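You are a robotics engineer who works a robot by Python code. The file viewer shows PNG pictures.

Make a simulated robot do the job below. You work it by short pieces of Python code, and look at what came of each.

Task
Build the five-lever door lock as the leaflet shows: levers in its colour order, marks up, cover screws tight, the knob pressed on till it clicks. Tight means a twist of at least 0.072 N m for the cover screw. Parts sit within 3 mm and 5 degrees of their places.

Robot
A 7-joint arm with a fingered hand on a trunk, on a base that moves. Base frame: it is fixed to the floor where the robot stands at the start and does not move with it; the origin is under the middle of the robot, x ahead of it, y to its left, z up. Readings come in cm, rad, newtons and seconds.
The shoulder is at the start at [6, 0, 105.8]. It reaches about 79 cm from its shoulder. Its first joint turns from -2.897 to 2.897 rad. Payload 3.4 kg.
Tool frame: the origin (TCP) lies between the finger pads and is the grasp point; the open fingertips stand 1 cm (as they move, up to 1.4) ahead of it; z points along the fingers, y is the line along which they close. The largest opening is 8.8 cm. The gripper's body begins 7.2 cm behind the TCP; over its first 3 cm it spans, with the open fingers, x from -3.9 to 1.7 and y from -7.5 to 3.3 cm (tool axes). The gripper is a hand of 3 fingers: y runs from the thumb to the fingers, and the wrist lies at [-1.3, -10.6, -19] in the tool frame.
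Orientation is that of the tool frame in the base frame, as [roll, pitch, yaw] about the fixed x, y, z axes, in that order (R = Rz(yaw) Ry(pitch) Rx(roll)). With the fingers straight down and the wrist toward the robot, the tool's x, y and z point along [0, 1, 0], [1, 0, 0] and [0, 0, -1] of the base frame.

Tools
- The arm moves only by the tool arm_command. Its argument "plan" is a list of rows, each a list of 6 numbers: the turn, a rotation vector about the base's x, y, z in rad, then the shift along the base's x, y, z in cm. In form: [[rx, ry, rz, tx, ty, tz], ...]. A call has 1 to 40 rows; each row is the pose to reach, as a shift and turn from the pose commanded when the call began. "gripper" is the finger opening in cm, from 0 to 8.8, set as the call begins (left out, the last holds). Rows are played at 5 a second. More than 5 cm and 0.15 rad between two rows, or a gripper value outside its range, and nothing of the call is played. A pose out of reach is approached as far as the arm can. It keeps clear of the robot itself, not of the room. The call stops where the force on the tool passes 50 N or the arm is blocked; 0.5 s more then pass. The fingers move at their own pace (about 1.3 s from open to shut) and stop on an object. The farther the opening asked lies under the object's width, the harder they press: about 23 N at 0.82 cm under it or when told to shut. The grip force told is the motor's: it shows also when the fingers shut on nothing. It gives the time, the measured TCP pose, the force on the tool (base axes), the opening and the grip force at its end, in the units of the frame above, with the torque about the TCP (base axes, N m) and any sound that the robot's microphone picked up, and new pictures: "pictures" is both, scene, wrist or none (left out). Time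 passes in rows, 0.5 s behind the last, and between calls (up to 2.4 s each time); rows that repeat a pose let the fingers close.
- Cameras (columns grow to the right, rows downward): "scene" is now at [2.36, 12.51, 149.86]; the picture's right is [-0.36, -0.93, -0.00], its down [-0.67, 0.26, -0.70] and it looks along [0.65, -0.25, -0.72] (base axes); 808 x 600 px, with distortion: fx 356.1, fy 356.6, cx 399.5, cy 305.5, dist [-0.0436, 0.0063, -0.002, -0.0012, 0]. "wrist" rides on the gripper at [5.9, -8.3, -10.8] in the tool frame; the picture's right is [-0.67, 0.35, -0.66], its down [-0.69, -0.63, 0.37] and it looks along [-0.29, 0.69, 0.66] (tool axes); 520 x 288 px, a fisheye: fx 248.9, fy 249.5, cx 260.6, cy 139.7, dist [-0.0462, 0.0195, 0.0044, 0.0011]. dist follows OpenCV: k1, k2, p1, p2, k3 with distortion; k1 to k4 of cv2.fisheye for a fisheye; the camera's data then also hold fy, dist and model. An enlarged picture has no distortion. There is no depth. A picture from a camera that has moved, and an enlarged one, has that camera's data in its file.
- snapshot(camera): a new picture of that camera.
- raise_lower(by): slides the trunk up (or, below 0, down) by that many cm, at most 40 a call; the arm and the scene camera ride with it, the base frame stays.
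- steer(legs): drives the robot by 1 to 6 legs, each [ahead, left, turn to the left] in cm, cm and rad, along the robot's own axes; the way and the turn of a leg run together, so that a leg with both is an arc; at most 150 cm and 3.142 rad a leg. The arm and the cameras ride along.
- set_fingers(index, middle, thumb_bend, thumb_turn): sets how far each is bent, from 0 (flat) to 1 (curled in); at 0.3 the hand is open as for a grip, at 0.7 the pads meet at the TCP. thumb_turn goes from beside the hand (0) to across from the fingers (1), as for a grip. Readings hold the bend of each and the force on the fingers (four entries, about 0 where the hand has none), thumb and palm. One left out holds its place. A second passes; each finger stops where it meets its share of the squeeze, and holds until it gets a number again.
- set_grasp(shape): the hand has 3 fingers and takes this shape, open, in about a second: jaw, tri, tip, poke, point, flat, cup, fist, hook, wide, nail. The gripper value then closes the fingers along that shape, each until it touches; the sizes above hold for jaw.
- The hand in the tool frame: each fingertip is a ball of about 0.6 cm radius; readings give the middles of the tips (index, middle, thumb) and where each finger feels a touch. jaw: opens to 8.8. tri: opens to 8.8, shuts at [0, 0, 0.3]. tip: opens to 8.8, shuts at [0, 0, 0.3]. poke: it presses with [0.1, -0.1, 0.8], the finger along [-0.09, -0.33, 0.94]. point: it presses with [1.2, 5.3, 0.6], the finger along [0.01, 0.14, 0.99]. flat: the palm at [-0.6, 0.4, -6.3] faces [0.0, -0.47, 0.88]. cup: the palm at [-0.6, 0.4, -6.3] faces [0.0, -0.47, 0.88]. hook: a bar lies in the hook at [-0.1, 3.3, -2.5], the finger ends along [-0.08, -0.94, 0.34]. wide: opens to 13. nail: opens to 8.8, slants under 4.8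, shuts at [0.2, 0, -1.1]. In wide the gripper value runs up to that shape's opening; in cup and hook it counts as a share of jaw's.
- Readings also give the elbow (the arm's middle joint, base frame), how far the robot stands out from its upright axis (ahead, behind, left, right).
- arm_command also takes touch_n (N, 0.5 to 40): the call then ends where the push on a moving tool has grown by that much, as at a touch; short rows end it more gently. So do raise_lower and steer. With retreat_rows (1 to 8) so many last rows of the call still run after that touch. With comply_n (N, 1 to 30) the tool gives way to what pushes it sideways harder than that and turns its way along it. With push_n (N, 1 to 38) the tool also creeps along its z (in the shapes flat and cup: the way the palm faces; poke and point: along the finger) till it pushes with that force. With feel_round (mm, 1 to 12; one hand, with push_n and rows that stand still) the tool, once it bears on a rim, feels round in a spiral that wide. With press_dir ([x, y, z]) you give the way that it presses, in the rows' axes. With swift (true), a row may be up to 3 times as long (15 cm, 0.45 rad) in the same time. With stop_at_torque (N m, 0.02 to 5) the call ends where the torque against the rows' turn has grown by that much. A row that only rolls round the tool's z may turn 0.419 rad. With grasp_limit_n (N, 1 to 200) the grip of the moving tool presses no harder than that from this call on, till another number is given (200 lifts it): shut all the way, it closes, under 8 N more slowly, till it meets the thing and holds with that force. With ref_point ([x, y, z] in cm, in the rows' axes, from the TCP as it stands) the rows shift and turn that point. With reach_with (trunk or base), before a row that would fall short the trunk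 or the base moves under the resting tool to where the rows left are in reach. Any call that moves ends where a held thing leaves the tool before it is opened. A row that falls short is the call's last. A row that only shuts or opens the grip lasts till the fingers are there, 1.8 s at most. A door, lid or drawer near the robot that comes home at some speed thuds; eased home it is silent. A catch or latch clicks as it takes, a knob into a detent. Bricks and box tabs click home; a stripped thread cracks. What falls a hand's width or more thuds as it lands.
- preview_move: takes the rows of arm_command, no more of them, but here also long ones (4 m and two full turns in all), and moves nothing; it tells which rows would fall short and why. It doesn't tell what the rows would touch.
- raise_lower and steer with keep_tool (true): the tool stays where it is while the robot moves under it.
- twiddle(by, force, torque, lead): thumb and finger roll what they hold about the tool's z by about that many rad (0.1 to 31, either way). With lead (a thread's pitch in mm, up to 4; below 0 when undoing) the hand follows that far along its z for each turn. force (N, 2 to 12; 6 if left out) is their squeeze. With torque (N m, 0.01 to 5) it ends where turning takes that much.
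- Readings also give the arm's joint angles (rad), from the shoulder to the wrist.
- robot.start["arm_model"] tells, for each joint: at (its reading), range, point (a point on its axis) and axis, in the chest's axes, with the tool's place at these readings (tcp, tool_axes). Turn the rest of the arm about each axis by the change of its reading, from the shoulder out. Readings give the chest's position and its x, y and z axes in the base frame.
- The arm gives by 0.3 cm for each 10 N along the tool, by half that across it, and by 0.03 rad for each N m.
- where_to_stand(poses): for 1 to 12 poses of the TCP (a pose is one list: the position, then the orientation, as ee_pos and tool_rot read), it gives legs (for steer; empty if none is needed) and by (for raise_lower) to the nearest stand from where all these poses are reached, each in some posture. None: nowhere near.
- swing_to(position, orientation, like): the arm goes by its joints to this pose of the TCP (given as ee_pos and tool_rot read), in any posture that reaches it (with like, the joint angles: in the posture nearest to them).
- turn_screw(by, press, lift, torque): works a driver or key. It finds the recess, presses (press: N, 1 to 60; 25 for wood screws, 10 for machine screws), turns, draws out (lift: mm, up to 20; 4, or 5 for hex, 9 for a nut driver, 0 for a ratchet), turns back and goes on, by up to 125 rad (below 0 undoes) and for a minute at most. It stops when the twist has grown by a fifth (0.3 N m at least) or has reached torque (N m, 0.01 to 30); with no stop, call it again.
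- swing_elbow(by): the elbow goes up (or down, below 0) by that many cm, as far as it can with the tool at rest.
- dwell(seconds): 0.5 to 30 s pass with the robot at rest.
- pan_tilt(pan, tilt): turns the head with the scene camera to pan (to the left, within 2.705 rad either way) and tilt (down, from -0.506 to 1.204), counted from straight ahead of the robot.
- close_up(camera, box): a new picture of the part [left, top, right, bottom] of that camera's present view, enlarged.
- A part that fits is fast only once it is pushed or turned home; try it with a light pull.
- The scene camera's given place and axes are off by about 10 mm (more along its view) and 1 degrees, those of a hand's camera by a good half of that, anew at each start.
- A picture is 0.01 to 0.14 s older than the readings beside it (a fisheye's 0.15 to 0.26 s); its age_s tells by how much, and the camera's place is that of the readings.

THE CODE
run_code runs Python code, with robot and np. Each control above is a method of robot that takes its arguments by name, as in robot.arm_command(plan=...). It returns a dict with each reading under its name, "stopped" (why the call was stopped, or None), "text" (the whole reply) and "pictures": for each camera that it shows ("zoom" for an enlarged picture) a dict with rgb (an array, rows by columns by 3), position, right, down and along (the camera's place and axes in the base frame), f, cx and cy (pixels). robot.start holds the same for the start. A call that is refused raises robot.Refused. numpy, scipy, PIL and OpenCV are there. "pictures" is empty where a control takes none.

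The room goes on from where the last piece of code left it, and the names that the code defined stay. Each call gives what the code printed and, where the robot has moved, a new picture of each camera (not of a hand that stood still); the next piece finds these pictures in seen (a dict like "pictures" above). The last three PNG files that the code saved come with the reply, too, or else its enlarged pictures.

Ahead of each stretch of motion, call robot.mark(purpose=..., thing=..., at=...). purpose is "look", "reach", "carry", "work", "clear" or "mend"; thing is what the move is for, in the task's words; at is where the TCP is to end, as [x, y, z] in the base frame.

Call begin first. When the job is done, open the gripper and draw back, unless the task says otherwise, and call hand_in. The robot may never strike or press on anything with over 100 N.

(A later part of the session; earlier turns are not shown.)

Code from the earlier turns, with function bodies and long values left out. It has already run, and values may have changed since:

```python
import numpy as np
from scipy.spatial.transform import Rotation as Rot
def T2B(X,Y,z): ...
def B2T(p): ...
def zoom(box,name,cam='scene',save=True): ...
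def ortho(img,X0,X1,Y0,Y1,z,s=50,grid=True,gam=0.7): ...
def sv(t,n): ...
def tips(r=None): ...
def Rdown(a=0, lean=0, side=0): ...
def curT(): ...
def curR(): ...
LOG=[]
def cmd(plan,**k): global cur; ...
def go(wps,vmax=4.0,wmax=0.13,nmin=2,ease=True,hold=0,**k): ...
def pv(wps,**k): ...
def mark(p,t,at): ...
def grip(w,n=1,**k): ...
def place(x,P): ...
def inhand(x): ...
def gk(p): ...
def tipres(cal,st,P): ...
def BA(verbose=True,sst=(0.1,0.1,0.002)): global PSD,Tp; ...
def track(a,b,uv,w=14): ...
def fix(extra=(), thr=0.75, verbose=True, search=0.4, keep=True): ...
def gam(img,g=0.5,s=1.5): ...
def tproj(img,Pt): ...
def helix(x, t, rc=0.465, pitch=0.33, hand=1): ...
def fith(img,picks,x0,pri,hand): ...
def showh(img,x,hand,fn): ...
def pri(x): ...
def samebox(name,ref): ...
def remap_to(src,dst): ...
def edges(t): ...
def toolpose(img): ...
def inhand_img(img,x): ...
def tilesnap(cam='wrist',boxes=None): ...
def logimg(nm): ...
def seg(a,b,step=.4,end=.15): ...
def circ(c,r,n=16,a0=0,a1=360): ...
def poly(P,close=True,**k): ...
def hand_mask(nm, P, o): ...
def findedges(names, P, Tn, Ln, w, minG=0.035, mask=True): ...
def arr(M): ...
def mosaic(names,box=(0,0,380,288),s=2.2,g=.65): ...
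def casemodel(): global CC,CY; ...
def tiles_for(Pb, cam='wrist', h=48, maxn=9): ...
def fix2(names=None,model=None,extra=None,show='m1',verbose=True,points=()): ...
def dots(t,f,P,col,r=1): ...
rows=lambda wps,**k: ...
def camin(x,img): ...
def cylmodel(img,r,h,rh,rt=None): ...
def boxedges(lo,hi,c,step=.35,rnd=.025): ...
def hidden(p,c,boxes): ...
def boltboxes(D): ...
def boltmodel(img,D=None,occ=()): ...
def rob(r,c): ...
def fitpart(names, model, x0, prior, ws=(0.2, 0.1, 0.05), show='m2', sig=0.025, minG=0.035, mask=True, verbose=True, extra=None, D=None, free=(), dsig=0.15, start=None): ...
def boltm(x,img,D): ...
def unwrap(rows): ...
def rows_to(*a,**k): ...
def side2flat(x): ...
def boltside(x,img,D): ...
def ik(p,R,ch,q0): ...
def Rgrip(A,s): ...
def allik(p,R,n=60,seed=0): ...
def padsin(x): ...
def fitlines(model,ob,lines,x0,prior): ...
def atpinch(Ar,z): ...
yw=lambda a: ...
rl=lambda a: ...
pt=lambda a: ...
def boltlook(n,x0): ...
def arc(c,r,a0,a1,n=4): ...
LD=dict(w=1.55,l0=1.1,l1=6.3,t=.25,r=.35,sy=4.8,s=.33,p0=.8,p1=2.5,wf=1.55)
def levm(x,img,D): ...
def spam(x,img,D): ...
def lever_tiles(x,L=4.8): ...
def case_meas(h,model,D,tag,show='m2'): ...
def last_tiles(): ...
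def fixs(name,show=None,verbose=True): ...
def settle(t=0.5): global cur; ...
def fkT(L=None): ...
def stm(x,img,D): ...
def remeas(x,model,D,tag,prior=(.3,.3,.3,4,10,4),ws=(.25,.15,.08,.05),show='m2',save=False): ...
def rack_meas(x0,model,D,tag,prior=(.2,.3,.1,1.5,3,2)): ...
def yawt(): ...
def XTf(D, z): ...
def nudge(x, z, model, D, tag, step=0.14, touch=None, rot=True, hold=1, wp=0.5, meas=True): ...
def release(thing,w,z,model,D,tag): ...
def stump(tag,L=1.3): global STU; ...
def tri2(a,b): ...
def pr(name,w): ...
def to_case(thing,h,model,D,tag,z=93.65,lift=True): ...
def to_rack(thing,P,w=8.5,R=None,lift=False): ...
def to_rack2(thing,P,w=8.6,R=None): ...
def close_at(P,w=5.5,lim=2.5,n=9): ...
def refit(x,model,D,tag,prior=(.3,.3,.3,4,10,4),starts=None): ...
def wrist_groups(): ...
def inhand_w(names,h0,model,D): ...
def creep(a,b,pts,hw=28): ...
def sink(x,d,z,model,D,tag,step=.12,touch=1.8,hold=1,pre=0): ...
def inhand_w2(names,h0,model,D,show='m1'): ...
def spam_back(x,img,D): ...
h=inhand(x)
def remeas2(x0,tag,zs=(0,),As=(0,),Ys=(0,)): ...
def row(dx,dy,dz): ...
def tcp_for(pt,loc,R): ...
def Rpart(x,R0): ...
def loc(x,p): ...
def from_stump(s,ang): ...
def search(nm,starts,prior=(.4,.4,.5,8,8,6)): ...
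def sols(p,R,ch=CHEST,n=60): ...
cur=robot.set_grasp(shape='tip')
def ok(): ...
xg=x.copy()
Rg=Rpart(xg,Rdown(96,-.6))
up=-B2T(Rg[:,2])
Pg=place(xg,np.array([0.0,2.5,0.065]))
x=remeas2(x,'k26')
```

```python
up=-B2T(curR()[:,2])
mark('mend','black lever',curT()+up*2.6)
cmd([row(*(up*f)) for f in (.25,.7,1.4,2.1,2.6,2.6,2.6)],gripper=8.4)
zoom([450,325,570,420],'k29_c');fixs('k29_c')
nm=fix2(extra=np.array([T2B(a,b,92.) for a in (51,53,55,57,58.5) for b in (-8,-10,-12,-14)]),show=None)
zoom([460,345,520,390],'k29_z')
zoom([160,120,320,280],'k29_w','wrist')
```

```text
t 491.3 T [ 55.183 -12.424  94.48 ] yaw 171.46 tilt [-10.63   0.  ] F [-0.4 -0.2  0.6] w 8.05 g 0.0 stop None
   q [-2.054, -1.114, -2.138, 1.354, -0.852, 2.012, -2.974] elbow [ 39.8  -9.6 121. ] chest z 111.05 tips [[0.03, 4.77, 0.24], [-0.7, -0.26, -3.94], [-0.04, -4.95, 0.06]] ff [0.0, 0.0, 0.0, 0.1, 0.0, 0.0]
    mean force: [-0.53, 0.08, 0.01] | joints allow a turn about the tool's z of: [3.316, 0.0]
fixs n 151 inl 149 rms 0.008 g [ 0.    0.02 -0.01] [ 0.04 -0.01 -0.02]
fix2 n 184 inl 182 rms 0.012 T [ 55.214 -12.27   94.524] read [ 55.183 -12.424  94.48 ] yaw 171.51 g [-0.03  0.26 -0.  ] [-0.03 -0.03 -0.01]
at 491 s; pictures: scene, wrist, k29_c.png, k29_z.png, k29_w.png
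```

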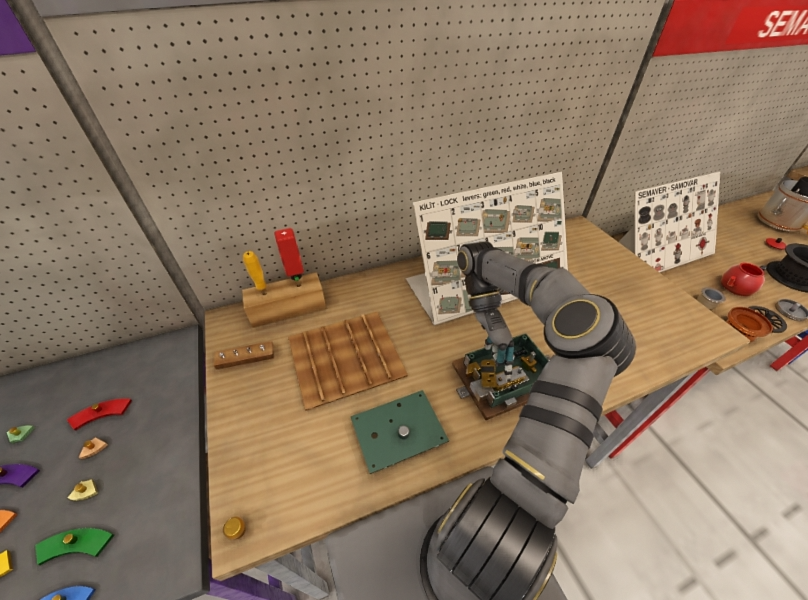

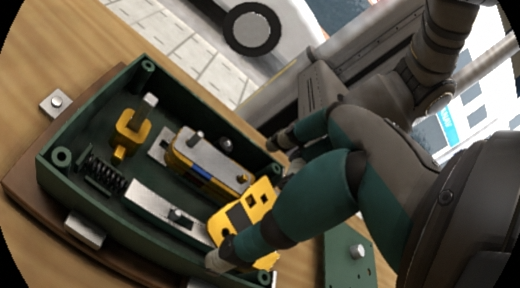

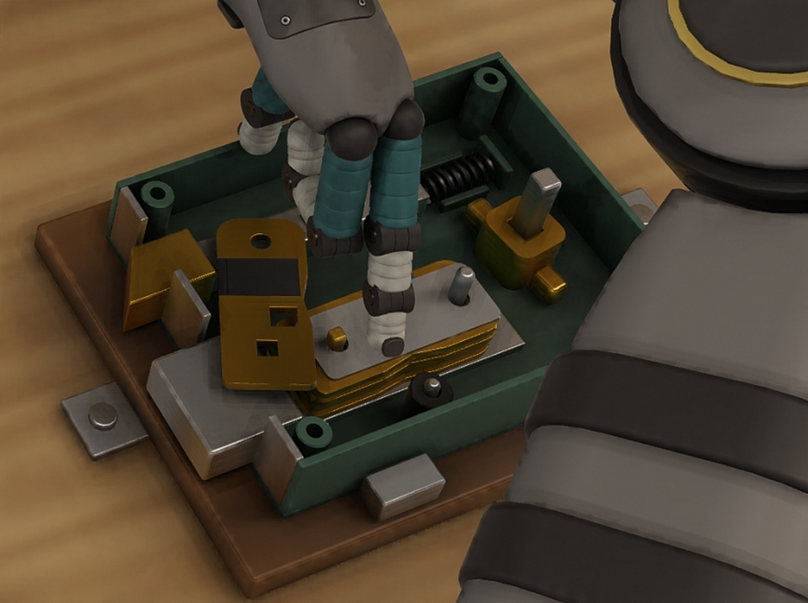

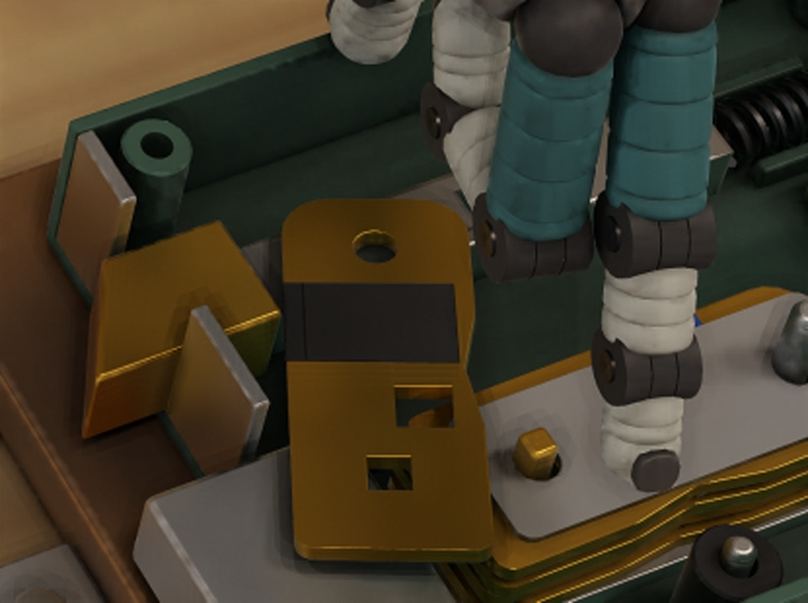

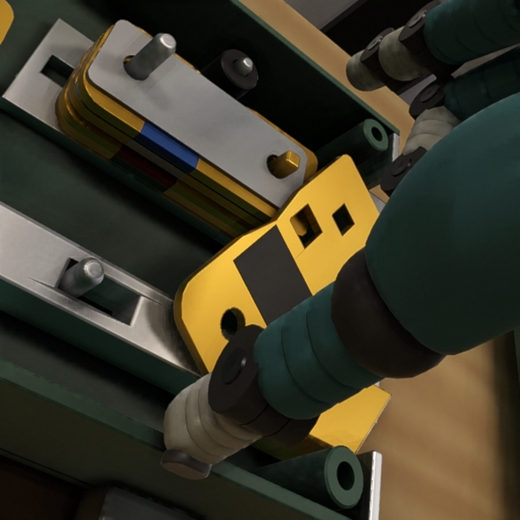

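```python
a=tri2(('k29_z',374,246),('k29_w',232,323));b=tri2(('k29_z',390,472),('k29_w',343,218));print(a,b)
a=a[0];b=b[0];v=b-a;yw=np.degrees(np.arctan2(-v[0],v[1]));ti=np.degrees(np.arcsin(v[2]/np.linalg.norm(v)))
x=search(nm+['k29_c'],[np.r_[a-[0,0,.25],ti,r,yw+d] for r in (-4,0,4) for d in (-1.5,0,1.5)])
print(place(x,np.array([0,LD['sy'],0])),[place(x,np.array([a,b,0])).round(2) for a in (-1.535,0,1.535) for b in (-1.1,6.3)])
for i,l in enumerate(LOG):
    if l.get('shape')=='tip' and l['grip_force']>2 and 'touch: ' in l['text']:
        print(i,l['time_s'],l['width'],l['grip_force'],l['fingertips'][0],l['fingertips'][2],[s for s in l['text'].split('\n') if s.startswith('touch')][0],l['finger forces'][0],l['finger forces'][4])
```

```text
2, -2.18, 0.32] touch: [[-0.09, 1.79, 0.39], -, [0.04, -1.86, 0.43]] 6.5 8.2
48 126.4 3.07 11.3 [0.08, 1.97, 0.31] [0.23, -2.23, 0.19] touch: [[0.05, 1.64, 0.26], -, [0.07, -1.84, 0.2]] 10.6 11.0
49 130.1 2.83 14.9 [0.11, 1.96, 0.24] [0.01, -2.29, 0.33] touch: [[0.09, 1.67, 0.41], -, [-0.13, -1.93, 0.23]] 13.9 13.9
50 131.7 2.83 14.9 [0.0, 1.97, 0.21] [0.12, -2.31, 0.31] touch: [[-0.08, 1.72, 0.45], -, [-0.01, -1.84, 0.15]] 14.2 14.2
51 133.1 2.83 15.2 [0.0, 1.97, 0.21] [0.12, -2.31, 0.31] touch: [[-0.03, 1.68, 0.41], -, [0.03, -2.0, 0.23]] 14.1 14.1
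52 135.3 2.84 14.7 [0.0, 1.97, 0.21] [-0.06, -2.15, 0.37] touch: [[-0.03, 1.71, 0.38], -, [0.03, -1.9, 0.22]] 14.6 14.5
53 136.9 2.81 14.4 [0.0, 1.97, 0.21] [0.12, -2.3, 0.31] touch: [[-0.02, 1.7, 0.38], -, [0.08, -1.82, 0.18]] 14.2 14.1
54 140.1 2.81 15.0 [0.0, 1.97, 0.21] [0.12, -2.3, 0.31] touch: [[-0.03, 1.75, 0.36], -, [0.09, -1.88, 0.15]] 14.4 14.3
55 140.6 2.84 15.4 [0.0, 1.97, 0.21] [0.1, -2.18, 0.29] touch: [[-0.02, 1.7, 0.41], -, [0.04, -1.85, 0.25]] 15.0 14.1
59 150.4 7.18 5.5 [-0.04, 4.03, 0.42] [0.01, -4.22, 0.31] touch: [[-0.04, 3.73, 0.16], -, [0.04, -3.73, 0.22]] 4.2 4.5
60 155.1 7.19 5.1 [-0.04, 4.03, 0.42] [0.01, -4.22, 0.31] touch: [[0.03, 3.67, 0.16], -, [0.0, -3.65, 0.26]] 4.1 4.4
61 156.8 7.23 5.2 [-0.04, 4.03, 0.42] [0.01, -4.22, 0.31] touch: [[-0.02, 3.63, 0.1], -, [0.02, -3.74, -0.01]] 4.4 4.6
62 157.3 7.24 5.0 [-0.04, 4.03, 0.42] [0.01, -4.22, 0.31] touch: [[-0.02, 3.66, 0.25], -, [0.04, -3.7, 0.06]] 4.6 4.5
63 158.5 7.24 5.2 [-0.04, 4.03, 0.42] [0.01, -4.22, 0.31] touch: [[0.1, 3.66, 0.2], -, [0.01, -3.67, 0.05]] 4.4 4.4
64 159.9 7.24 5.1 [-0.04, 4.03, 0.42] [0.01, -4.22, 0.31] touch: [[-0.03, 3.73, 0.23], -, [-0.06, -3.72, -0.02]] 4.6 4.5
65 161.7 7.24 4.9 [-0.04, 4.03, 0.42] [0.01, -4.22, 0.31] touch: [[0.01, 3.71, 0.14], -, [-0.01, -3.64, -0.04]] 4.3 4.6
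68 168.8 6.79 4.7 [-0.01, 3.75, 0.37] [0.05, -3.81, 0.29] touch: [[0.1, 3.53, 0.14], -, [-0.01, -3.27, 0.14]] 3.5 3.5
69 171.9 6.78 5.0 [-0.01, 3.75, 0.37] [0.05, -3.81, 0.29] touch: [[0.11, 3.52, 0.2], -, [0.0, -3.33, 0.15]] 3.5 3.4
70 173.2 6.78 4.9 [-0.01, 3.75, 0.37] [0.05, -3.81, 0.29] touch: [[0.09, 3.54, 0.15], -, [0.01, -3.28, 0.08]] 3.4 3.5
71 174.9 6.78 4.9 [-0.01, 3.75, 0.37] [0.05, -3.81, 0.29] touch: [[0.07, 3.54, 0.15], -, [-0.03, -3.3, 0.08]] 3.6 3.6
72 176.5 6.78 4.4 [-0.01, 3.75, 0.37] [0.05, -3.81, 0.29] touch: [[0.07, 3.55, 0.18], -, [-0.02, -3.31, 0.1]] 3.5 3.6
76 188.9 7.08 5.4 [0.0, 4.04, 0.3] [0.05, -4.32, 0.33] touch: [[0.0, 3.6, 0.25], -, [-0.03, -3.76, 0.21]] 4.2 4.2
83 202.3 1.75 3.1 [0.04, 1.2, 0.25] [-0.03, -1.19, 0.2] touch: [[0.08, 1.69, -1.57], -, [-0.25, -1.47, -1.31]] 1.6 1.3
84 205.2 1.59 3.0 [0.06, 1.1, 0.37] [0.05, -1.25, 0.04] touch: [[-0.03, 1.7, -1.83], -, [-0.01, -1.46, -1.48]] 2.0 2.0
90 223.0 6.89 4.6 [0.02, 4.02, 0.36] [0.01, -4.2, 0.3] touch: [[-0.02, 3.61, 0.12], -, [0.03, -3.83, 0.1]] 6.0 6.3
91 224.1 6.89 5.3 [0.02, 4.02, 0.36] [0.03, -4.14, 0.2] touch: [[0.07, 3.59, 0.13], -, [-0.09, -3.79, 0.12]] 6.2 6.2
92 229.2 6.89 4.7 [0.02, 4.02, 0.36] [0.08, -4.23, 0.37] touch: [[-0.06, 3.57, 0.15], -, [-0.03, -3.75, 0.11]] 6.0 6.0
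93 231.8 6.89 5.2 [0.02, 4.02, 0.36] [0.08, -4.23, 0.37] touch: [[0.0, 3.62, 0.19], -, [-0.02, -3.87, 0.04]] 6.0 5.9
94 233.4 6.89 4.7 [0.02, 4.02, 0.36] [0.08, -4.23, 0.37] touch: [[0.0, 3.72, 0.27], -, [0.01, -3.78, 0.13]] 6.8 6.0
97 252.2 6.37 5.0 [-0.04, 3.72, 0.33] [-0.01, -3.85, 0.36] touch: [[0.01, 3.45, -0.06], -, [-0.07, -3.37, 0.21]] 5.2 5.4
98 252.7 6.33 5.5 [-0.04, 3.72, 0.33] [-0.01, -3.85, 0.36] touch: [[0.03, 3.41, -0.13], -, [0.07, -3.42, 0.26]] 5.3 5.3
101 264.5 6.47 2.7 [-0.03, 4.02, 0.36] [-0.05, -3.75, 0.17] touch: [[-0.05, 3.59, 0.05], -, [0.0, -3.24, 0.11]] 2.6 2.7
102 265.5 6.47 2.4 [-0.03, 4.02, 0.36] [-0.05, -3.75, 0.17] touch: [[-0.06, 3.64, -0.04], -, [0.0, -3.2, 0.1]] 2.7 2.7
103 269.4 6.47 2.2 [-0.03, 4.02, 0.36] [-0.05, -3.75, 0.17] touch: [[-0.03, 3.58, -0.01], -, [0.05, -3.16, 0.0]] 2.6 2.7
104 271.7 6.47 2.6 [-0.03, 4.02, 0.36] [-0.05, -3.75, 0.17] touch: [[-0.03, 3.62, 0.01], -, [-0.05, -3.23, 0.03]] 2.6 2.6
105 273.4 6.47 2.8 [-0.03, 4.02, 0.36] [-0.05, -3.75, 0.17] touch: [[-0.05, 3.55, -0.01], -, [0.0, -3.2, -0.05]] 2.7 2.6
110 285.3 6.75 3.5 [0.03, 4.13, 0.29] [0.02, -4.05, 0.18] touch: [[0.01, 3.81, -0.02], -, [-0.01, -3.58, 0.24]] 4.7 4.6
111 291.1 6.72 3.7 [0.03, 4.13, 0.29] [0.02, -4.05, 0.18] touch: [[-0.04, 3.77, 0.11], -, [-0.07, -3.6, -0.19]] 4.5 4.4
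112 292.0 6.72 4.0 [0.03, 4.13, 0.29] [0.02, -4.05, 0.18] touch: [[-0.01, 3.79, 0.08], -, [-0.03, -3.57, -0.19]] 4.5 4.6
113 293.6 6.71 3.1 [0.03, 4.13, 0.29] [0.02, -4.05, 0.18] touch: [[-0.08, 3.81, 0.13], -, [0.04, -3.6, -0.31]] 4.5 4.7
114 295.4 6.71 3.3 [0.03, 4.13, 0.29] [0.02, -4.05, 0.18] touch: [[-0.05, 3.89, 0.18], -, [-0.02, -3.66, -0.22]] 5.3 4.5
115 296.4 6.71 3.7 [-0.07, 4.2, 0.28] [0.02, -3.97, 0.29] touch: [[-0.08, 3.97, 0.05], -, [-0.04, -3.53, -0.31]] 5.8 3.7
119 314.6 6.45 2.8 [0.04, 3.69, 0.34] [-0.01, -3.83, 0.2] touch: [[0.06, 3.34, 0.03], -, [0.02, -3.47, -0.05]] 3.1 3.1
120 319.3 6.45 2.1 [0.04, 3.69, 0.34] [-0.01, -3.83, 0.2] touch: [[0.07, 3.33, 0.13], -, [0.04, -3.46, -0.02]] 3.0 3.0
121 321.6 6.45 2.2 [0.04, 3.69, 0.34] [-0.01, -3.83, 0.2] touch: [[0.08, 3.28, 0.13], -, [-0.01, -3.47, -0.03]] 2.9 3.0
126 332.0 6.99 3.1 [0.03, 4.11, 0.36] [0.03, -4.16, 0.17] touch: [[-0.01, 3.69, 0.22], -, [0.07, -3.72, 0.13]] 3.0 3.3
127 333.0 7.0 3.1 [0.03, 4.11, 0.36] [-0.07, -4.16, 0.27] touch: [[-0.07, 3.74, 0.2], -, [0.01, -3.7, 0.08]] 3.2 3.1
128 333.7 7.07 4.9 [0.03, 4.11, 0.36] [-0.07, -4.16, 0.27] touch: [[0.05, 3.73, 0.26], -, [0.05, -3.77, 0.18]] 4.2 4.1
129 335.3 7.08 4.6 [0.03, 4.11, 0.36] [-0.07, -4.16, 0.27] touch: [[-0.02, 3.77, 0.12], -, [-0.01, -3.68, 0.02]] 4.1 4.6
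130 336.6 7.07 5.8 [-0.04, 3.95, 0.27] [-0.07, -4.16, 0.27] touch: [[0.02, 3.72, 0.19], -, [0.01, -3.68, 0.0]] 5.1 5.2
131 337.3 7.07 5.9 [-0.04, 3.95, 0.27] [-0.07, -4.16, 0.27] touch: [[0.0, 3.66, 0.18], -, [0.0, -3.65, 0.08]] 5.2 5.2
132 341.5 7.08 5.8 [-0.04, 3.95, 0.27] [-0.07, -4.16, 0.27] touch: [[-0.03, 3.68, 0.26], -, [-0.05, -3.71, 0.22]] 5.0 5.0
133 344.4 7.08 5.5 [-0.02, 4.03, 0.43] [-0.07, -4.16, 0.27] touch: [[-0.03, 3.64, 0.21], -, [0.0, -3.74, 0.09]] 4.4 5.8
134 345.9 7.09 6.2 [-0.02, 4.03, 0.43] [-0.07, -4.16, 0.27] touch: [[0.01, 3.53, 0.22], -, [0.06, -3.7, 0.12]] 4.4 6.1
137 357.4 6.37 2.4 [-0.02, 3.9, 0.36] [0.02, -3.69, 0.24] touch: [[0.05, 3.56, 0.01], -, [0.01, -3.16, 0.19]] 3.2 3.3
139 360.4 6.46 2.6 [0.03, 3.82, 0.27] [0.1, -3.81, 0.28] touch: [[0.0, 3.42, 0.1], -, [0.09, -3.64, 0.3]] 2.9 4.0
140 361.3 6.46 2.2 [0.03, 3.82, 0.27] [0.1, -3.81, 0.28] touch: [[-0.04, 3.45, 0.14], -, [-0.06, -3.34, -0.04]] 3.0 3.0
141 366.0 6.39 2.5 [0.03, 3.82, 0.27] [-0.04, -3.75, 0.3] touch: [[-0.04, 3.26, 0.06], -, [0.0, -3.45, -0.39]] 2.7 2.7
142 367.5 6.39 2.2 [0.03, 3.82, 0.27] [-0.04, -3.75, 0.3] touch: [[-0.03, 3.38, 0.08], -, [0.01, -3.49, -0.47]] 2.8 2.7
143 369.7 6.39 2.2 [0.03, 3.82, 0.27] [-0.04, -3.75, 0.3] touch: [[0.06, 3.37, 0.16], -, [-0.03, -3.45, -0.41]] 2.8 2.7
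145 371.6 5.96 2.4 [0.0, 3.51, 0.43] [0.05, -3.34, 0.2] touch: [[0.19, 3.77, 1.01], -, [0.06, -2.86, 0.33]] 0.4 0.9
160 410.5 7.13 5.1 [-0.02, 4.16, 0.42] [0.06, -4.1, 0.3] touch: [[0.11, 3.64, 0.06], -, [0.13, -3.74, 0.04]] 4.5 4.8
161 411.7 7.13 5.2 [-0.02, 4.16, 0.42] [0.06, -4.1, 0.3] touch: [[0.06, 3.7, 0.09], -, [0.03, -3.7, 0.15]] 4.8 4.7
162 415.0 7.26 4.7 [-0.02, 4.16, 0.42] [-0.01, -4.1, 0.27] touch: [[0.08, 3.71, 0.17], -, [0.01, -3.72, 0.14]] 4.2 4.2
163 417.8 7.26 4.8 [-0.02, 4.16, 0.42] [-0.01, -4.1, 0.27] touch: [[0.09, 3.72, 0.09], -, [0.04, -3.75, 0.07]] 4.2 4.3
164 419.6 7.14 5.1 [0.0, 3.64, 0.55] [0.1, -3.78, 0.26] touch: [-, -, [0.07, -3.63, -0.34]] 0.0 0.5
165 420.2 6.29 5.3 [0.07, 3.4, 0.39] [0.09, -3.52, 0.38] touch: [[0.17, 3.8, 1.03], -, [-0.05, -3.03, 0.16]] 0.8 1.2
186 485.9 6.25 4.7 [0.01, 3.25, 0.31] [-0.06, -3.77, 0.32] touch: [-, -, [0.05, -3.61, 0.53]] 0.1 3.8
at 491 s; pictures: m2.png
```

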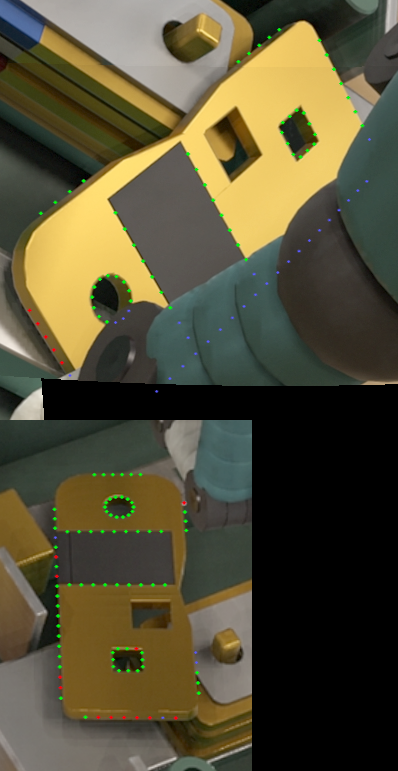

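```python
print(x)
print(place(x,np.array([0,LD['sy'],0])),[place(x,np.array([a,b,0])).round(2) for a in (-1.535,0,1.535) for b in (-1.1,6.3)])
sv(ortho('k29_c',48,61,-16,-5,91.6,s=60),'o1')
for i in range(28,50):
    l=LOG[i];print(i,l['time_s'],l.get('shape'),l['width'],l['grip_force'],l['fingertips'][0],l['fingertips'][2],[s for s in l['text'].split('\n') if s.startswith('touch')],B2T(np.array(l['ee_pos'])))
```

```text
[ 56.912 -11.743  91.396   7.891   9.88   61.051]
[52.815 -9.348 92.044] [array([ 57.12, -13.62,  91.51]), array([50.79, -9.92, 92.51]), array([ 57.85, -12.29,  91.25]), array([51.52, -8.59, 92.25]), array([ 58.58, -10.97,  90.98]), array([52.26, -7.27, 91.98])]
28 68.2 tip 1.99 7.7 [0.04, 1.38, 0.34] [-0.03, -1.59, 0.21] ['touch: [[-0.02, 1.03, 0.29], -, [0.03, -1.24, 0.23]]'] [ 54.149 -20.344  96.87 ]
29 69.1 tip 1.99 7.7 [0.04, 1.38, 0.34] [-0.03, -1.59, 0.21] ['touch: [[-0.01, 1.01, 0.39], -, [0.07, -1.24, 0.16]]'] [ 53.925 -20.522  96.57 ]
30 73.1 tip 1.96 8.4 [0.0, 1.34, 0.29] [0.0, -1.68, 0.14] ['touch: [[0.01, 0.93, 0.36], -, [-0.03, -1.32, 0.26]]'] [ 53.877 -20.75   91.75 ]
31 74.2 tip 2.59 0.1 [-0.06, 1.6, 0.35] [0.02, -2.01, 0.2] ['touch: [[0.1, 3.1, -1.02], -, -]'] [ 53.925 -20.399  91.87 ]
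32 75.7 tip 2.86 0.2 [0.02, 1.95, 0.42] [-0.02, -2.13, 0.22] [] [ 53.829 -20.216  97.4  ]
33 80.6 tip 2.88 0.1 [0.02, 1.95, 0.42] [-0.02, -2.13, 0.22] [] [53.696 39.275 92.19 ]
34 82.0 tip 2.88 0.0 [0.02, 1.95, 0.42] [-0.02, -2.13, 0.22] [] [53.393 39.293 89.78 ]
35 83.5 tip 0.85 4.9 [0.05, 0.87, 0.31] [-0.01, -1.29, 0.19] ['touch: [[0.07, 0.45, 0.31], -, [-0.11, -0.95, 0.29]]'] [53.41  39.308 89.78 ]
36 88.6 tip 0.59 4.8 [0.06, 0.79, 0.51] [-0.02, -1.33, 0.3] ['touch: [[0.16, 0.48, 0.42], -, [-0.02, -0.82, 0.29]]'] [ 49.988 -13.958  94.58 ]
37 92.3 tip 0.6 5.3 [0.06, 0.79, 0.51] [-0.11, -1.31, 0.19] ['touch: [[0.1, 0.49, 0.37], -, [-0.07, -0.77, 0.33]]'] [ 49.87  -13.853  91.43 ]
38 94.8 tip 2.41 0.0 [0.03, 1.69, 0.32] [-0.05, -1.82, 0.27] [] [ 50.05  -13.706  95.45 ]
39 99.2 tip 4.39 0.1 [-0.06, 2.83, 0.26] [-0.05, -2.85, 0.32] [] [91.509  0.693 93.04 ]
40 101.7 tip 4.39 0.0 [-0.06, 2.83, 0.26] [-0.05, -2.85, 0.32] [] [94.276  0.533 89.57 ]
41 102.4 tip 4.39 0.1 [-0.06, 2.83, 0.26] [-0.05, -2.85, 0.32] [] [94.632  0.425 89.41 ]
42 103.7 tip 3.06 21.7 [0.33, 2.04, 0.32] [0.13, -2.2, 0.26] ['touch: [[0.28, 1.87, 0.29], -, [0.09, -1.8, 0.32]]'] [94.593  0.415 89.45 ]
43 105.4 tip 2.64 21.6 [-0.11, 2.01, 0.28] [-0.12, -2.22, 0.24] ['touch: [[-0.14, 1.77, 0.28], -, [-0.1, -1.71, 0.21]]'] [93.497  0.477 92.41 ]
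44 113.0 tip 0.53 0.0 [0.11, 0.86, 0.33] [0.0, -0.83, 0.17] [] [52.389 -7.804 96.75 ]
45 121.1 tip 4.44 0.0 [0.0, 2.89, 0.29] [-0.06, -3.0, 0.3] [] [50.51  -7.738 94.93 ]
46 123.3 tip 4.45 0.1 [0.0, 2.89, 0.29] [-0.06, -3.0, 0.3] ['touch: [-, -, [-0.5, -3.22, 0.97]]'] [52.23  -8.461 91.87 ]
47 124.6 tip 3.0 4.7 [-0.02, 2.16, 0.44] [-0.02, -2.18, 0.32] ['touch: [[-0.09, 1.79, 0.39], -, [0.04, -1.86, 0.43]]'] [52.254 -8.475 91.84 ]
48 126.4 tip 3.07 11.3 [0.08, 1.97, 0.31] [0.23, -2.23, 0.19] ['touch: [[0.05, 1.64, 0.26], -, [0.07, -1.84, 0.2]]'] [52.246 -8.529 96.27 ]
49 130.1 tip 2.83 14.9 [0.11, 1.96, 0.24] [0.01, -2.29, 0.33] ['touch: [[0.09, 1.67, 0.41], -, [-0.13, -1.93, 0.23]]'] [52.757 -7.457 95.26 ]
at 491 s; pictures: o1.png
```

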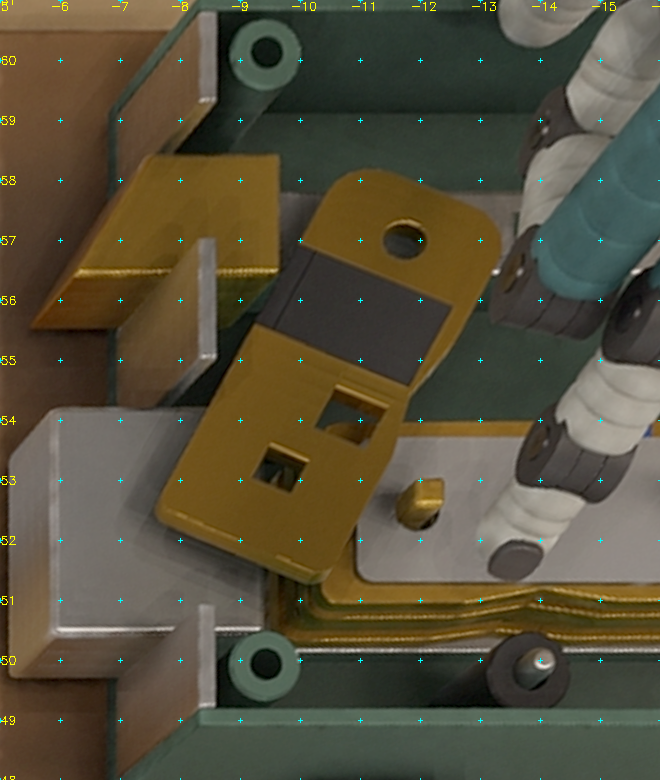

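```python
xg=x.copy()
Rg=Rpart(xg,Rdown(93,-.3));up=-B2T(Rg[:,2])
Pg=tcp_for(place(xg,np.array([-.23,7.02,0.06])),np.array([0,4.7,0.27]),Rg);print(Pg,up,'index',place(xg,np.array([-.23,7.02,0.06])),'thumb',Pg+B2T(Rg@np.array([0,-4.72,.2])))
mark('mend','black lever',Pg)
W=[(Pg+up*2.9,Rg),(Pg+up*1.3,Rg)]
pv(W+[(Pg,Rg)],vmax=1)
go(W,vmax=1.0,wmax=.09,hold=2,gripper=8.1,touch_n=3);ok()
x=remeas2(x,'k30')
print('tips in lever frame',loc(x,B2T(tips()[0])),loc(x,B2T(tips()[2])),loc(x,curT()))
zoom([460,345,520,390],'k30_z')
```

```text
[ 55.    -10.536  92.054] [0.198 0.085 0.977] index [50.81  -8.426 92.443] thumb [ 59.115 -12.695  91.203]
7 every row is in reach
fingertips at the last pose, as now bent (base frame): [[47.2, -20.2, 92.5], [52.3, -22.8, 95.8], [54.4, -26.5, 91.2]]
t 493.5 T [ 55.483 -10.406  94.23 ] yaw 153.87 tilt [-11.06  -4.83] F [ 0.3 -0.   1.1] w 7.95 g 0.0 stop stopped in row 7: the force on the tool changed by as much as was asked; the commanded pose now lies on the row's line, as far along as the tool got
   q [-2.051, -1.101, -2.143, 1.374, -0.721, 1.939, -2.613] elbow [ 39.5 -10.  121.3] chest z 111.03 tips [[0.0, 4.57, 0.26], [-0.7, -0.26, -3.94], [-0.01, -4.7, 0.21]] ff [0.0, 0.0, 0.0, 0.0, 1.4, 0.0]
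    touch: [-, -, [-0.56, -5.38, 0.59]] | joints allow a turn about the tool's z of: [2.967, -0.524] | stopped in row 7: the force on the tool changed by as much as was asked; the commanded pose now lies on the row's line, as far along as the tool got
Traceback (most recent call last):
  File "code293", line 7, in <module>
    go(W,vmax=1.0,wmax=.09,hold=2,gripper=8.1,touch_n=3);ok()
                                                         ~~^^
  File "code287", line 2, in ok
    if cur['stopped']: raise RuntimeError('stopped: '+cur['stopped'])
                       ^^^^^^^^^^^^^^^^^^^^^^^^^^^^^^^^^^^^^^^^^^^^^^
RuntimeError: stopped: stopped in row 7: the force on the tool changed by as much as was asked; the commanded pose now lies on the row's line, as far along as the tool got
at 494 s; pictures: scene, wrist
```

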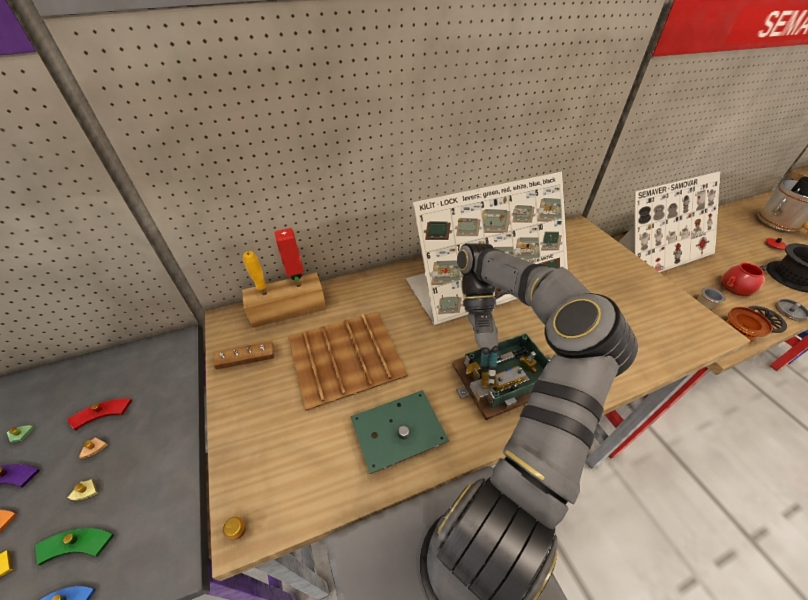

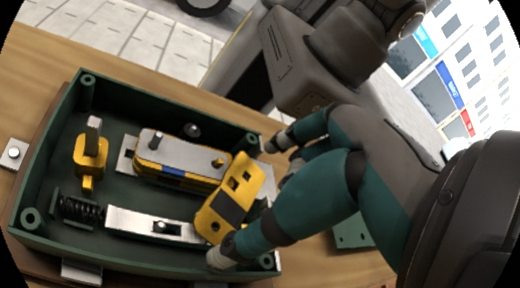

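```python
fix2(show=None)
Pg=tcp_for(place(xg,np.array([-.23,6.93,0.06])),np.array([0,4.5,0.28]),Rg);print(Pg,'thumb',Pg+B2T(Rg@np.array([0,-4.55,.2])))
go([(Pg+[-.05,0,2.25],Rg),(Pg+[0,0,1.0],Rg)],vmax=0.5,hold=2,gripper=7.75,touch_n=3);ok()
x=remeas2(x,'k30')
print('tips in lever frame',loc(x,B2T(tips()[0])),loc(x,B2T(tips()[2])),loc(x,curT()))
zoom([460,345,520,402],'k30_z')
```

```text
fix2 n 182 inl 180 rms 0.012 T [ 55.403 -10.39   94.17 ] read [ 55.483 -10.406  94.23 ] yaw 153.83 g [-0.05  0.   -0.05] [-0.16  0.17 -0.09]
[ 54.903 -10.49   92.079] thumb [ 58.868 -12.572  91.252]
t 495.1 T [ 54.813 -10.528  93.16 ] yaw 153.98 tilt [-11.38  -4.88] F [ 0.2 -0.8  0. ] w 7.73 g 0.2 stop None
   q [-2.039, -1.117, -2.149, 1.395, -0.735, 1.918, -2.609] elbow [ 39.4 -10.2 120.8] chest z 111.05 tips [[-0.04, 4.52, 0.24], [-0.7, -0.26, -3.94], [0.02, -4.66, 0.29]] ff [0.1, 0.0, 0.1, 0.0, 0.1, 0.0]
    mean force: [0.01, -0.48, -0.17] | joints allow a turn about the tool's z of: [2.793, -0.524]
fix2 n 184 inl 182 rms 0.012 T [ 54.946 -10.434  93.217] read [ 54.813 -10.528  93.16 ] yaw 154.04 g [0.02 0.06 0.  ] [-0.14  0.07  0.  ]
fixs n 160 inl 158 rms 0.007 g [ 0.    0.03 -0.02] [ 0.05 -0.01 -0.02]
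part [ 56.91  -11.741  91.417   7.734  10.391  61.122] sd [0.01 0.01 0.01 0.14 0.4  0.13] n 133 inl 118 rms 0.017 {}
[52.81  -9.347 92.051] [51.518 -8.592 92.251] [ 57.852 -12.29   91.271] [50.939 -8.365 93.608] [ 58.979 -12.595  92.285]
tips in lever frame [-0.324  7.088  1.225] [ 0.09  -2.083  1.19 ] [-0.132  2.573  1.473]
at 495 s; pictures: scene, wrist, m2.png, k30_z.png
```

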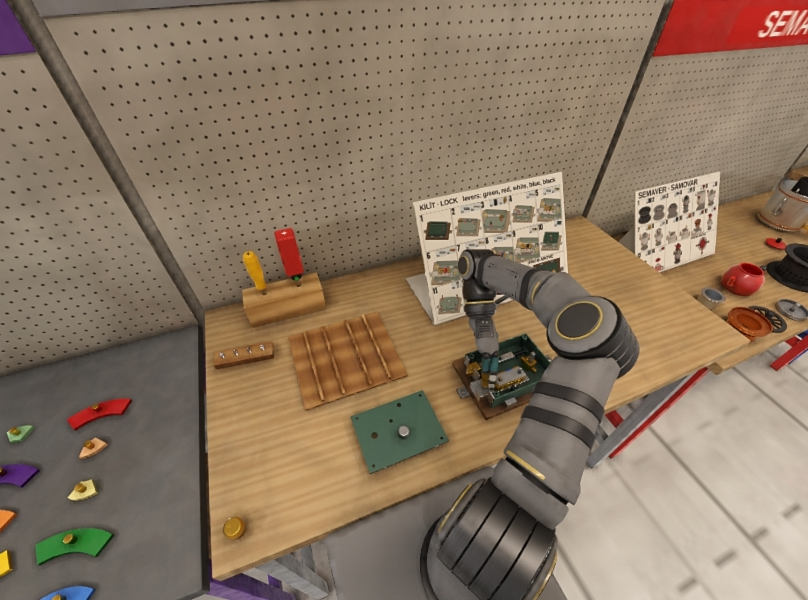

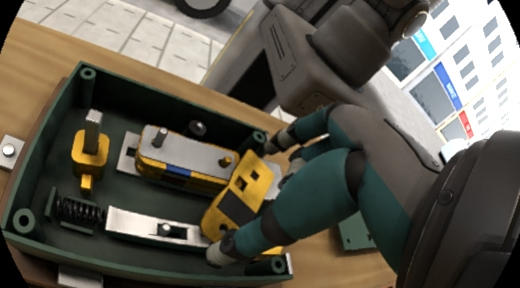

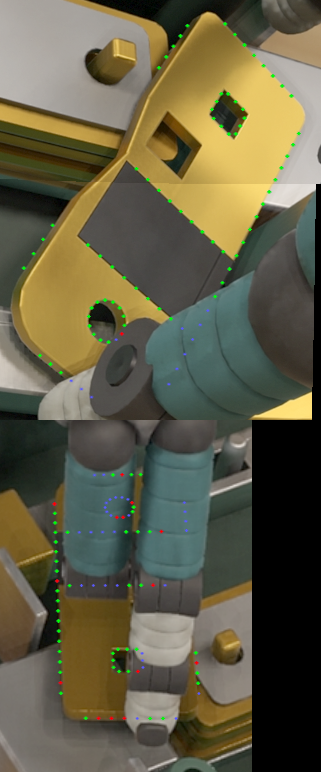

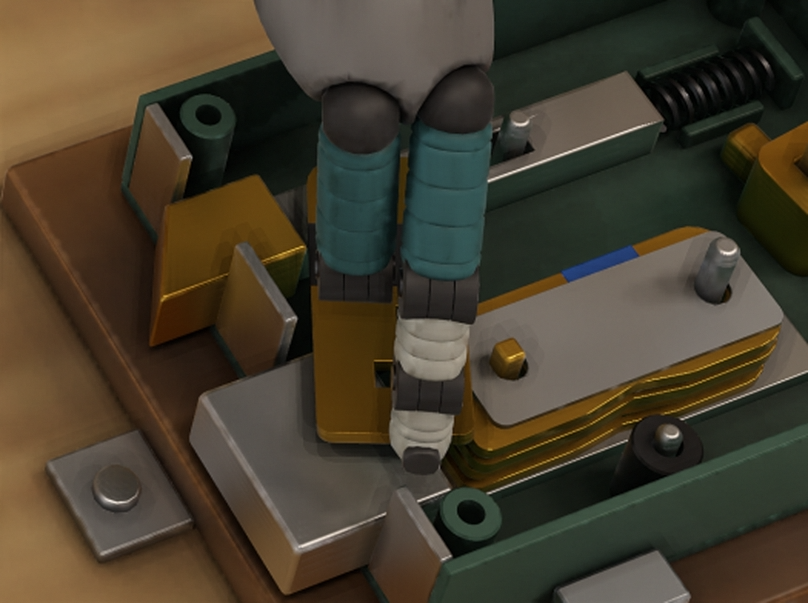

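```python
A=Rot.from_euler('xyz',x[3:],degrees=True).as_matrix();d=A@np.array([-.07,0,0])+[0,0,-1.2]
cmd([row(*(d*f)) for f in (.2,.4,.6,.8,.92,1,1,1)],touch_n=2.5);ok()
x=remeas2(x,'k31')
print('tips in lever frame',loc(x,B2T(tips()[0])),loc(x,B2T(tips()[2])),loc(x,curT()))
zoom([460,345,520,402],'k31_z')
```

```text
t 496.9 T [ 54.878 -10.543  91.98 ] yaw 153.98 tilt [-11.38  -4.88] F [0.3 0.1 0.3] w 7.73 g 0.0 stop None
   q [-2.04, -1.141, -2.159, 1.395, -0.75, 1.899, -2.609] elbow [ 39.8 -10.3 120.4] chest z 111.05 tips [[-0.04, 4.52, 0.24], [-0.7, -0.26, -3.94], [0.02, -4.66, 0.29]] ff [0.1, 0.0, 0.0, 0.0, 0.2, 0.0]
    mean force: [0.27, 0.35, 0.02] | joints allow a turn about the tool's z of: [2.793, -0.524]
fix2 n 184 inl 182 rms 0.010 T [ 54.892 -10.494  91.99 ] read [ 54.878 -10.543  91.98 ] yaw 154.04 g [0.06 0.14 0.04] [-0.16  0.13  0.04]
fixs n 159 inl 157 rms 0.007 g [-0.    0.03 -0.01] [ 0.06 -0.01 -0.02]
part [ 56.906 -11.731  91.388   8.007  10.536  61.361] sd [0.01 0.01 0.01 0.13 0.4  0.13] n 130 inl 123 rms 0.018 {}
[52.802 -9.35  92.044] [51.508 -8.6   92.25 ] [ 57.849 -12.277  91.237] [50.886 -8.425 92.381] [ 58.925 -12.655  91.059]
tips in lever frame [-0.166  6.938  0.013] [ 0.214 -2.235  0.017] [0.008 2.423 0.279]
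at 497 s; pictures: scene, wrist, m2.png, k31_z.png
```

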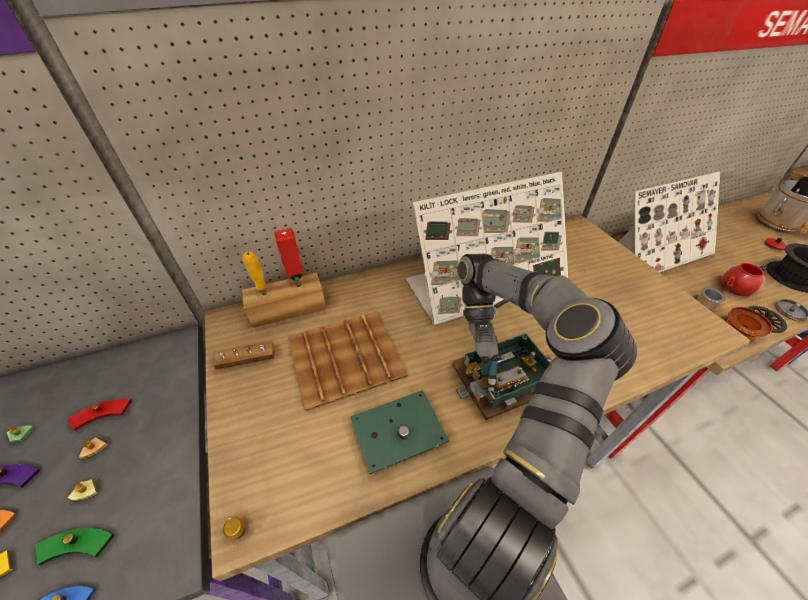

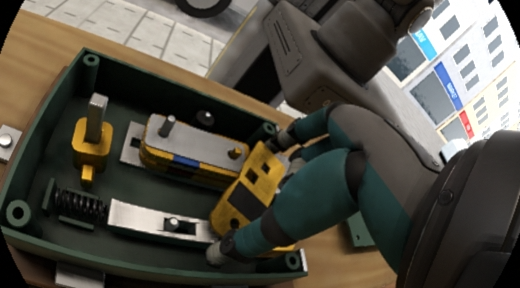

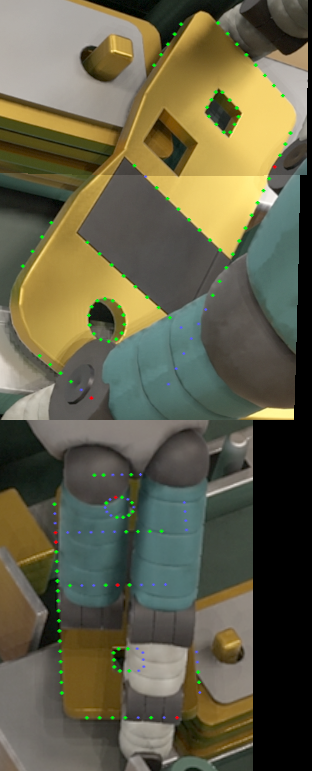

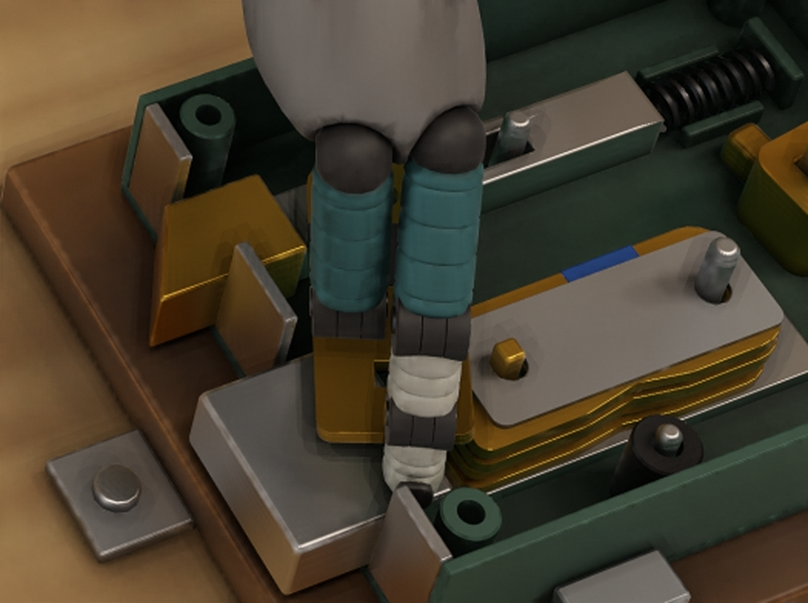

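```python
A=Rot.from_euler('xyz',x[3:],degrees=True).as_matrix();d=A@np.array([0,-.36,-.03])
cmd([row(*(d*f)) for f in (.15,.3,.45,.6,.75,.9,1,1,1)],gripper=7.4,touch_n=2.5);ok()
x=remeas2(np.r_[x[:3]+A@np.array([0,-.3,0]),x[3:]],'k32')
print('tips in lever frame',loc(x,B2T(tips()[0])),loc(x,B2T(tips()[2])),loc(x,curT()))
zoom([460,345,520,402],'k32_z')
```

```text
t 498.9 T [ 55.153 -10.784  92.   ] yaw 153.98 tilt [-11.38  -4.88] F [ 0.1  0.8 -0.1] w 7.38 g 0.0 stop None
   q [-2.054, -1.154, -2.162, 1.368, -0.756, 1.908, -2.615] elbow [ 39.9 -10.3 119.9] chest z 111.05 tips [[-0.01, 4.4, 0.31], [-0.7, -0.26, -3.94], [-0.01, -4.4, 0.35]] ff [0.1, 0.0, 0.0, 0.1, 0.0, 0.1]
    mean force: [-0.21, 0.02, -0.1] | joints allow a turn about the tool's z of: [2.793, -0.524]
fix2 n 184 inl 183 rms 0.010 T [ 55.24  -10.649  91.874] read [ 55.153 -10.784  92.   ] yaw 154.03 g [0.04 0.06 0.01] [-0.    0.04  0.07]
fixs n 157 inl 157 rms 0.007 g [ 0.    0.03 -0.01] [ 0.06 -0.01 -0.01]
part [ 57.312 -11.955  91.324   8.107  10.175  60.897] sd [0.01 0.01 0.01 0.14 0.43 0.14] n 123 inl 114 rms 0.017 {}
[53.226 -9.544 91.989] [51.938 -8.784 92.199] [ 58.25  -12.508  91.172] [51.312 -8.666 92.183] [ 59.046 -12.67   90.918]
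tips in lever frame [-0.196  6.891 -0.136] [ 0.287 -1.895 -0.094] [0.034 2.501 0.215]
at 499 s; pictures: scene, wrist, m2.png, k32_z.png
```

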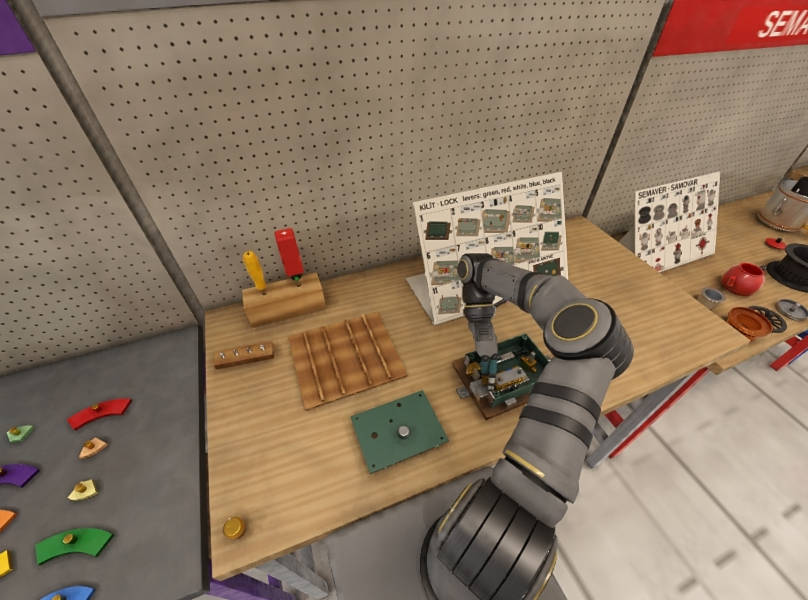

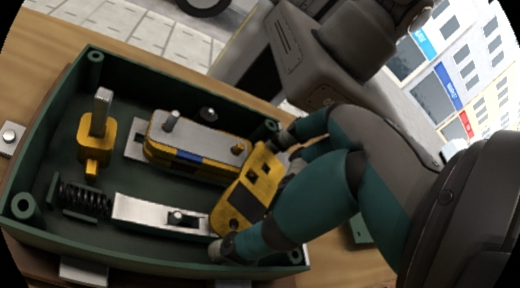

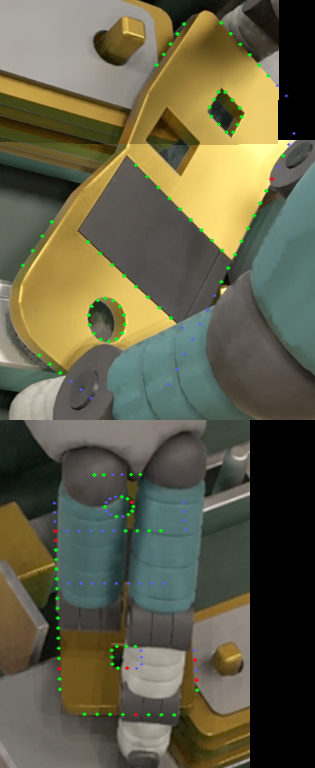

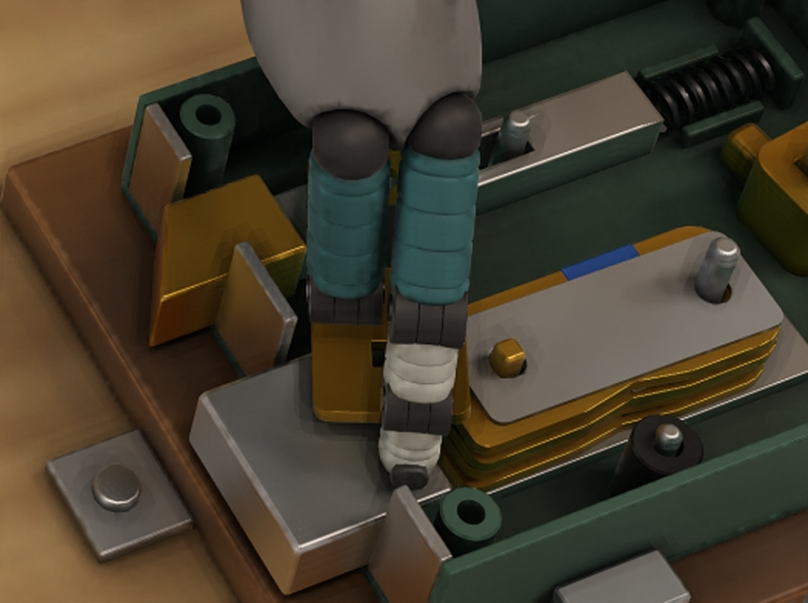

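```python
grip(5.5,n=5,grasp_limit_n=5);ok()
x=remeas2(x,'k33')
print('tips in lever frame',loc(x,B2T(tips()[0])),loc(x,B2T(tips()[2])),loc(x,curT()))
h=inhand(x);print('inhand',h[0],Rot.from_matrix(h[1]).as_euler('xyz',degrees=True))
```

```text
t 500.8 T [ 55.136 -10.799  92.03 ] yaw 153.98 tilt [-11.38  -4.88] F [-0.4  0.3 -0.7] w 6.43 g 5.6 stop None
   q [-2.054, -1.154, -2.162, 1.367, -0.756, 1.909, -2.616] elbow [ 39.9 -10.3 119.9] chest z 111.05 tips [[-0.09, 3.9, 0.36], [-0.71, -0.13, -4.68], [0.03, -4.21, 0.2]] ff [0.7, 0.1, 0.0, 0.1, 0.8, 0.1]
    mean force: [-0.66, -0.16, 0.44] | touch: [[-0.2, 3.92, 0.82], -, [-0.27, -5.14, -1.67]] | joints allow a turn about the tool's z of: [2.793, -0.524]
fix2 n 184 inl 183 rms 0.011 T [ 55.249 -10.659  91.881] read [ 55.136 -10.799  92.03 ] yaw 154.03 g [0.02 0.04 0.03] [0.03 0.04 0.06]
fixs n 158 inl 157 rms 0.007 g [-0.    0.03 -0.01] [ 0.05 -0.01 -0.01]
part [ 57.414 -11.912  91.242  11.13    8.745  62.878] sd [0.01 0.01 0.01 0.15 0.42 0.14] n 110 inl 96 rms 0.012 {}
[53.295 -9.644 92.156] [51.996 -8.929 92.444] [ 58.36  -12.433  91.032] [51.786 -8.837 92.059] [ 58.9   -12.617  91.103]
tips in lever frame [ 0.044  6.451 -0.419] [ 0.07  -1.638  0.19 ] [0.029 2.576 0.157]
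inhand [ 0.07  -2.563  0.3  ] [-176.82     0.95  -178.987]
at 501 s; pictures: scene, wrist, m2.png
```

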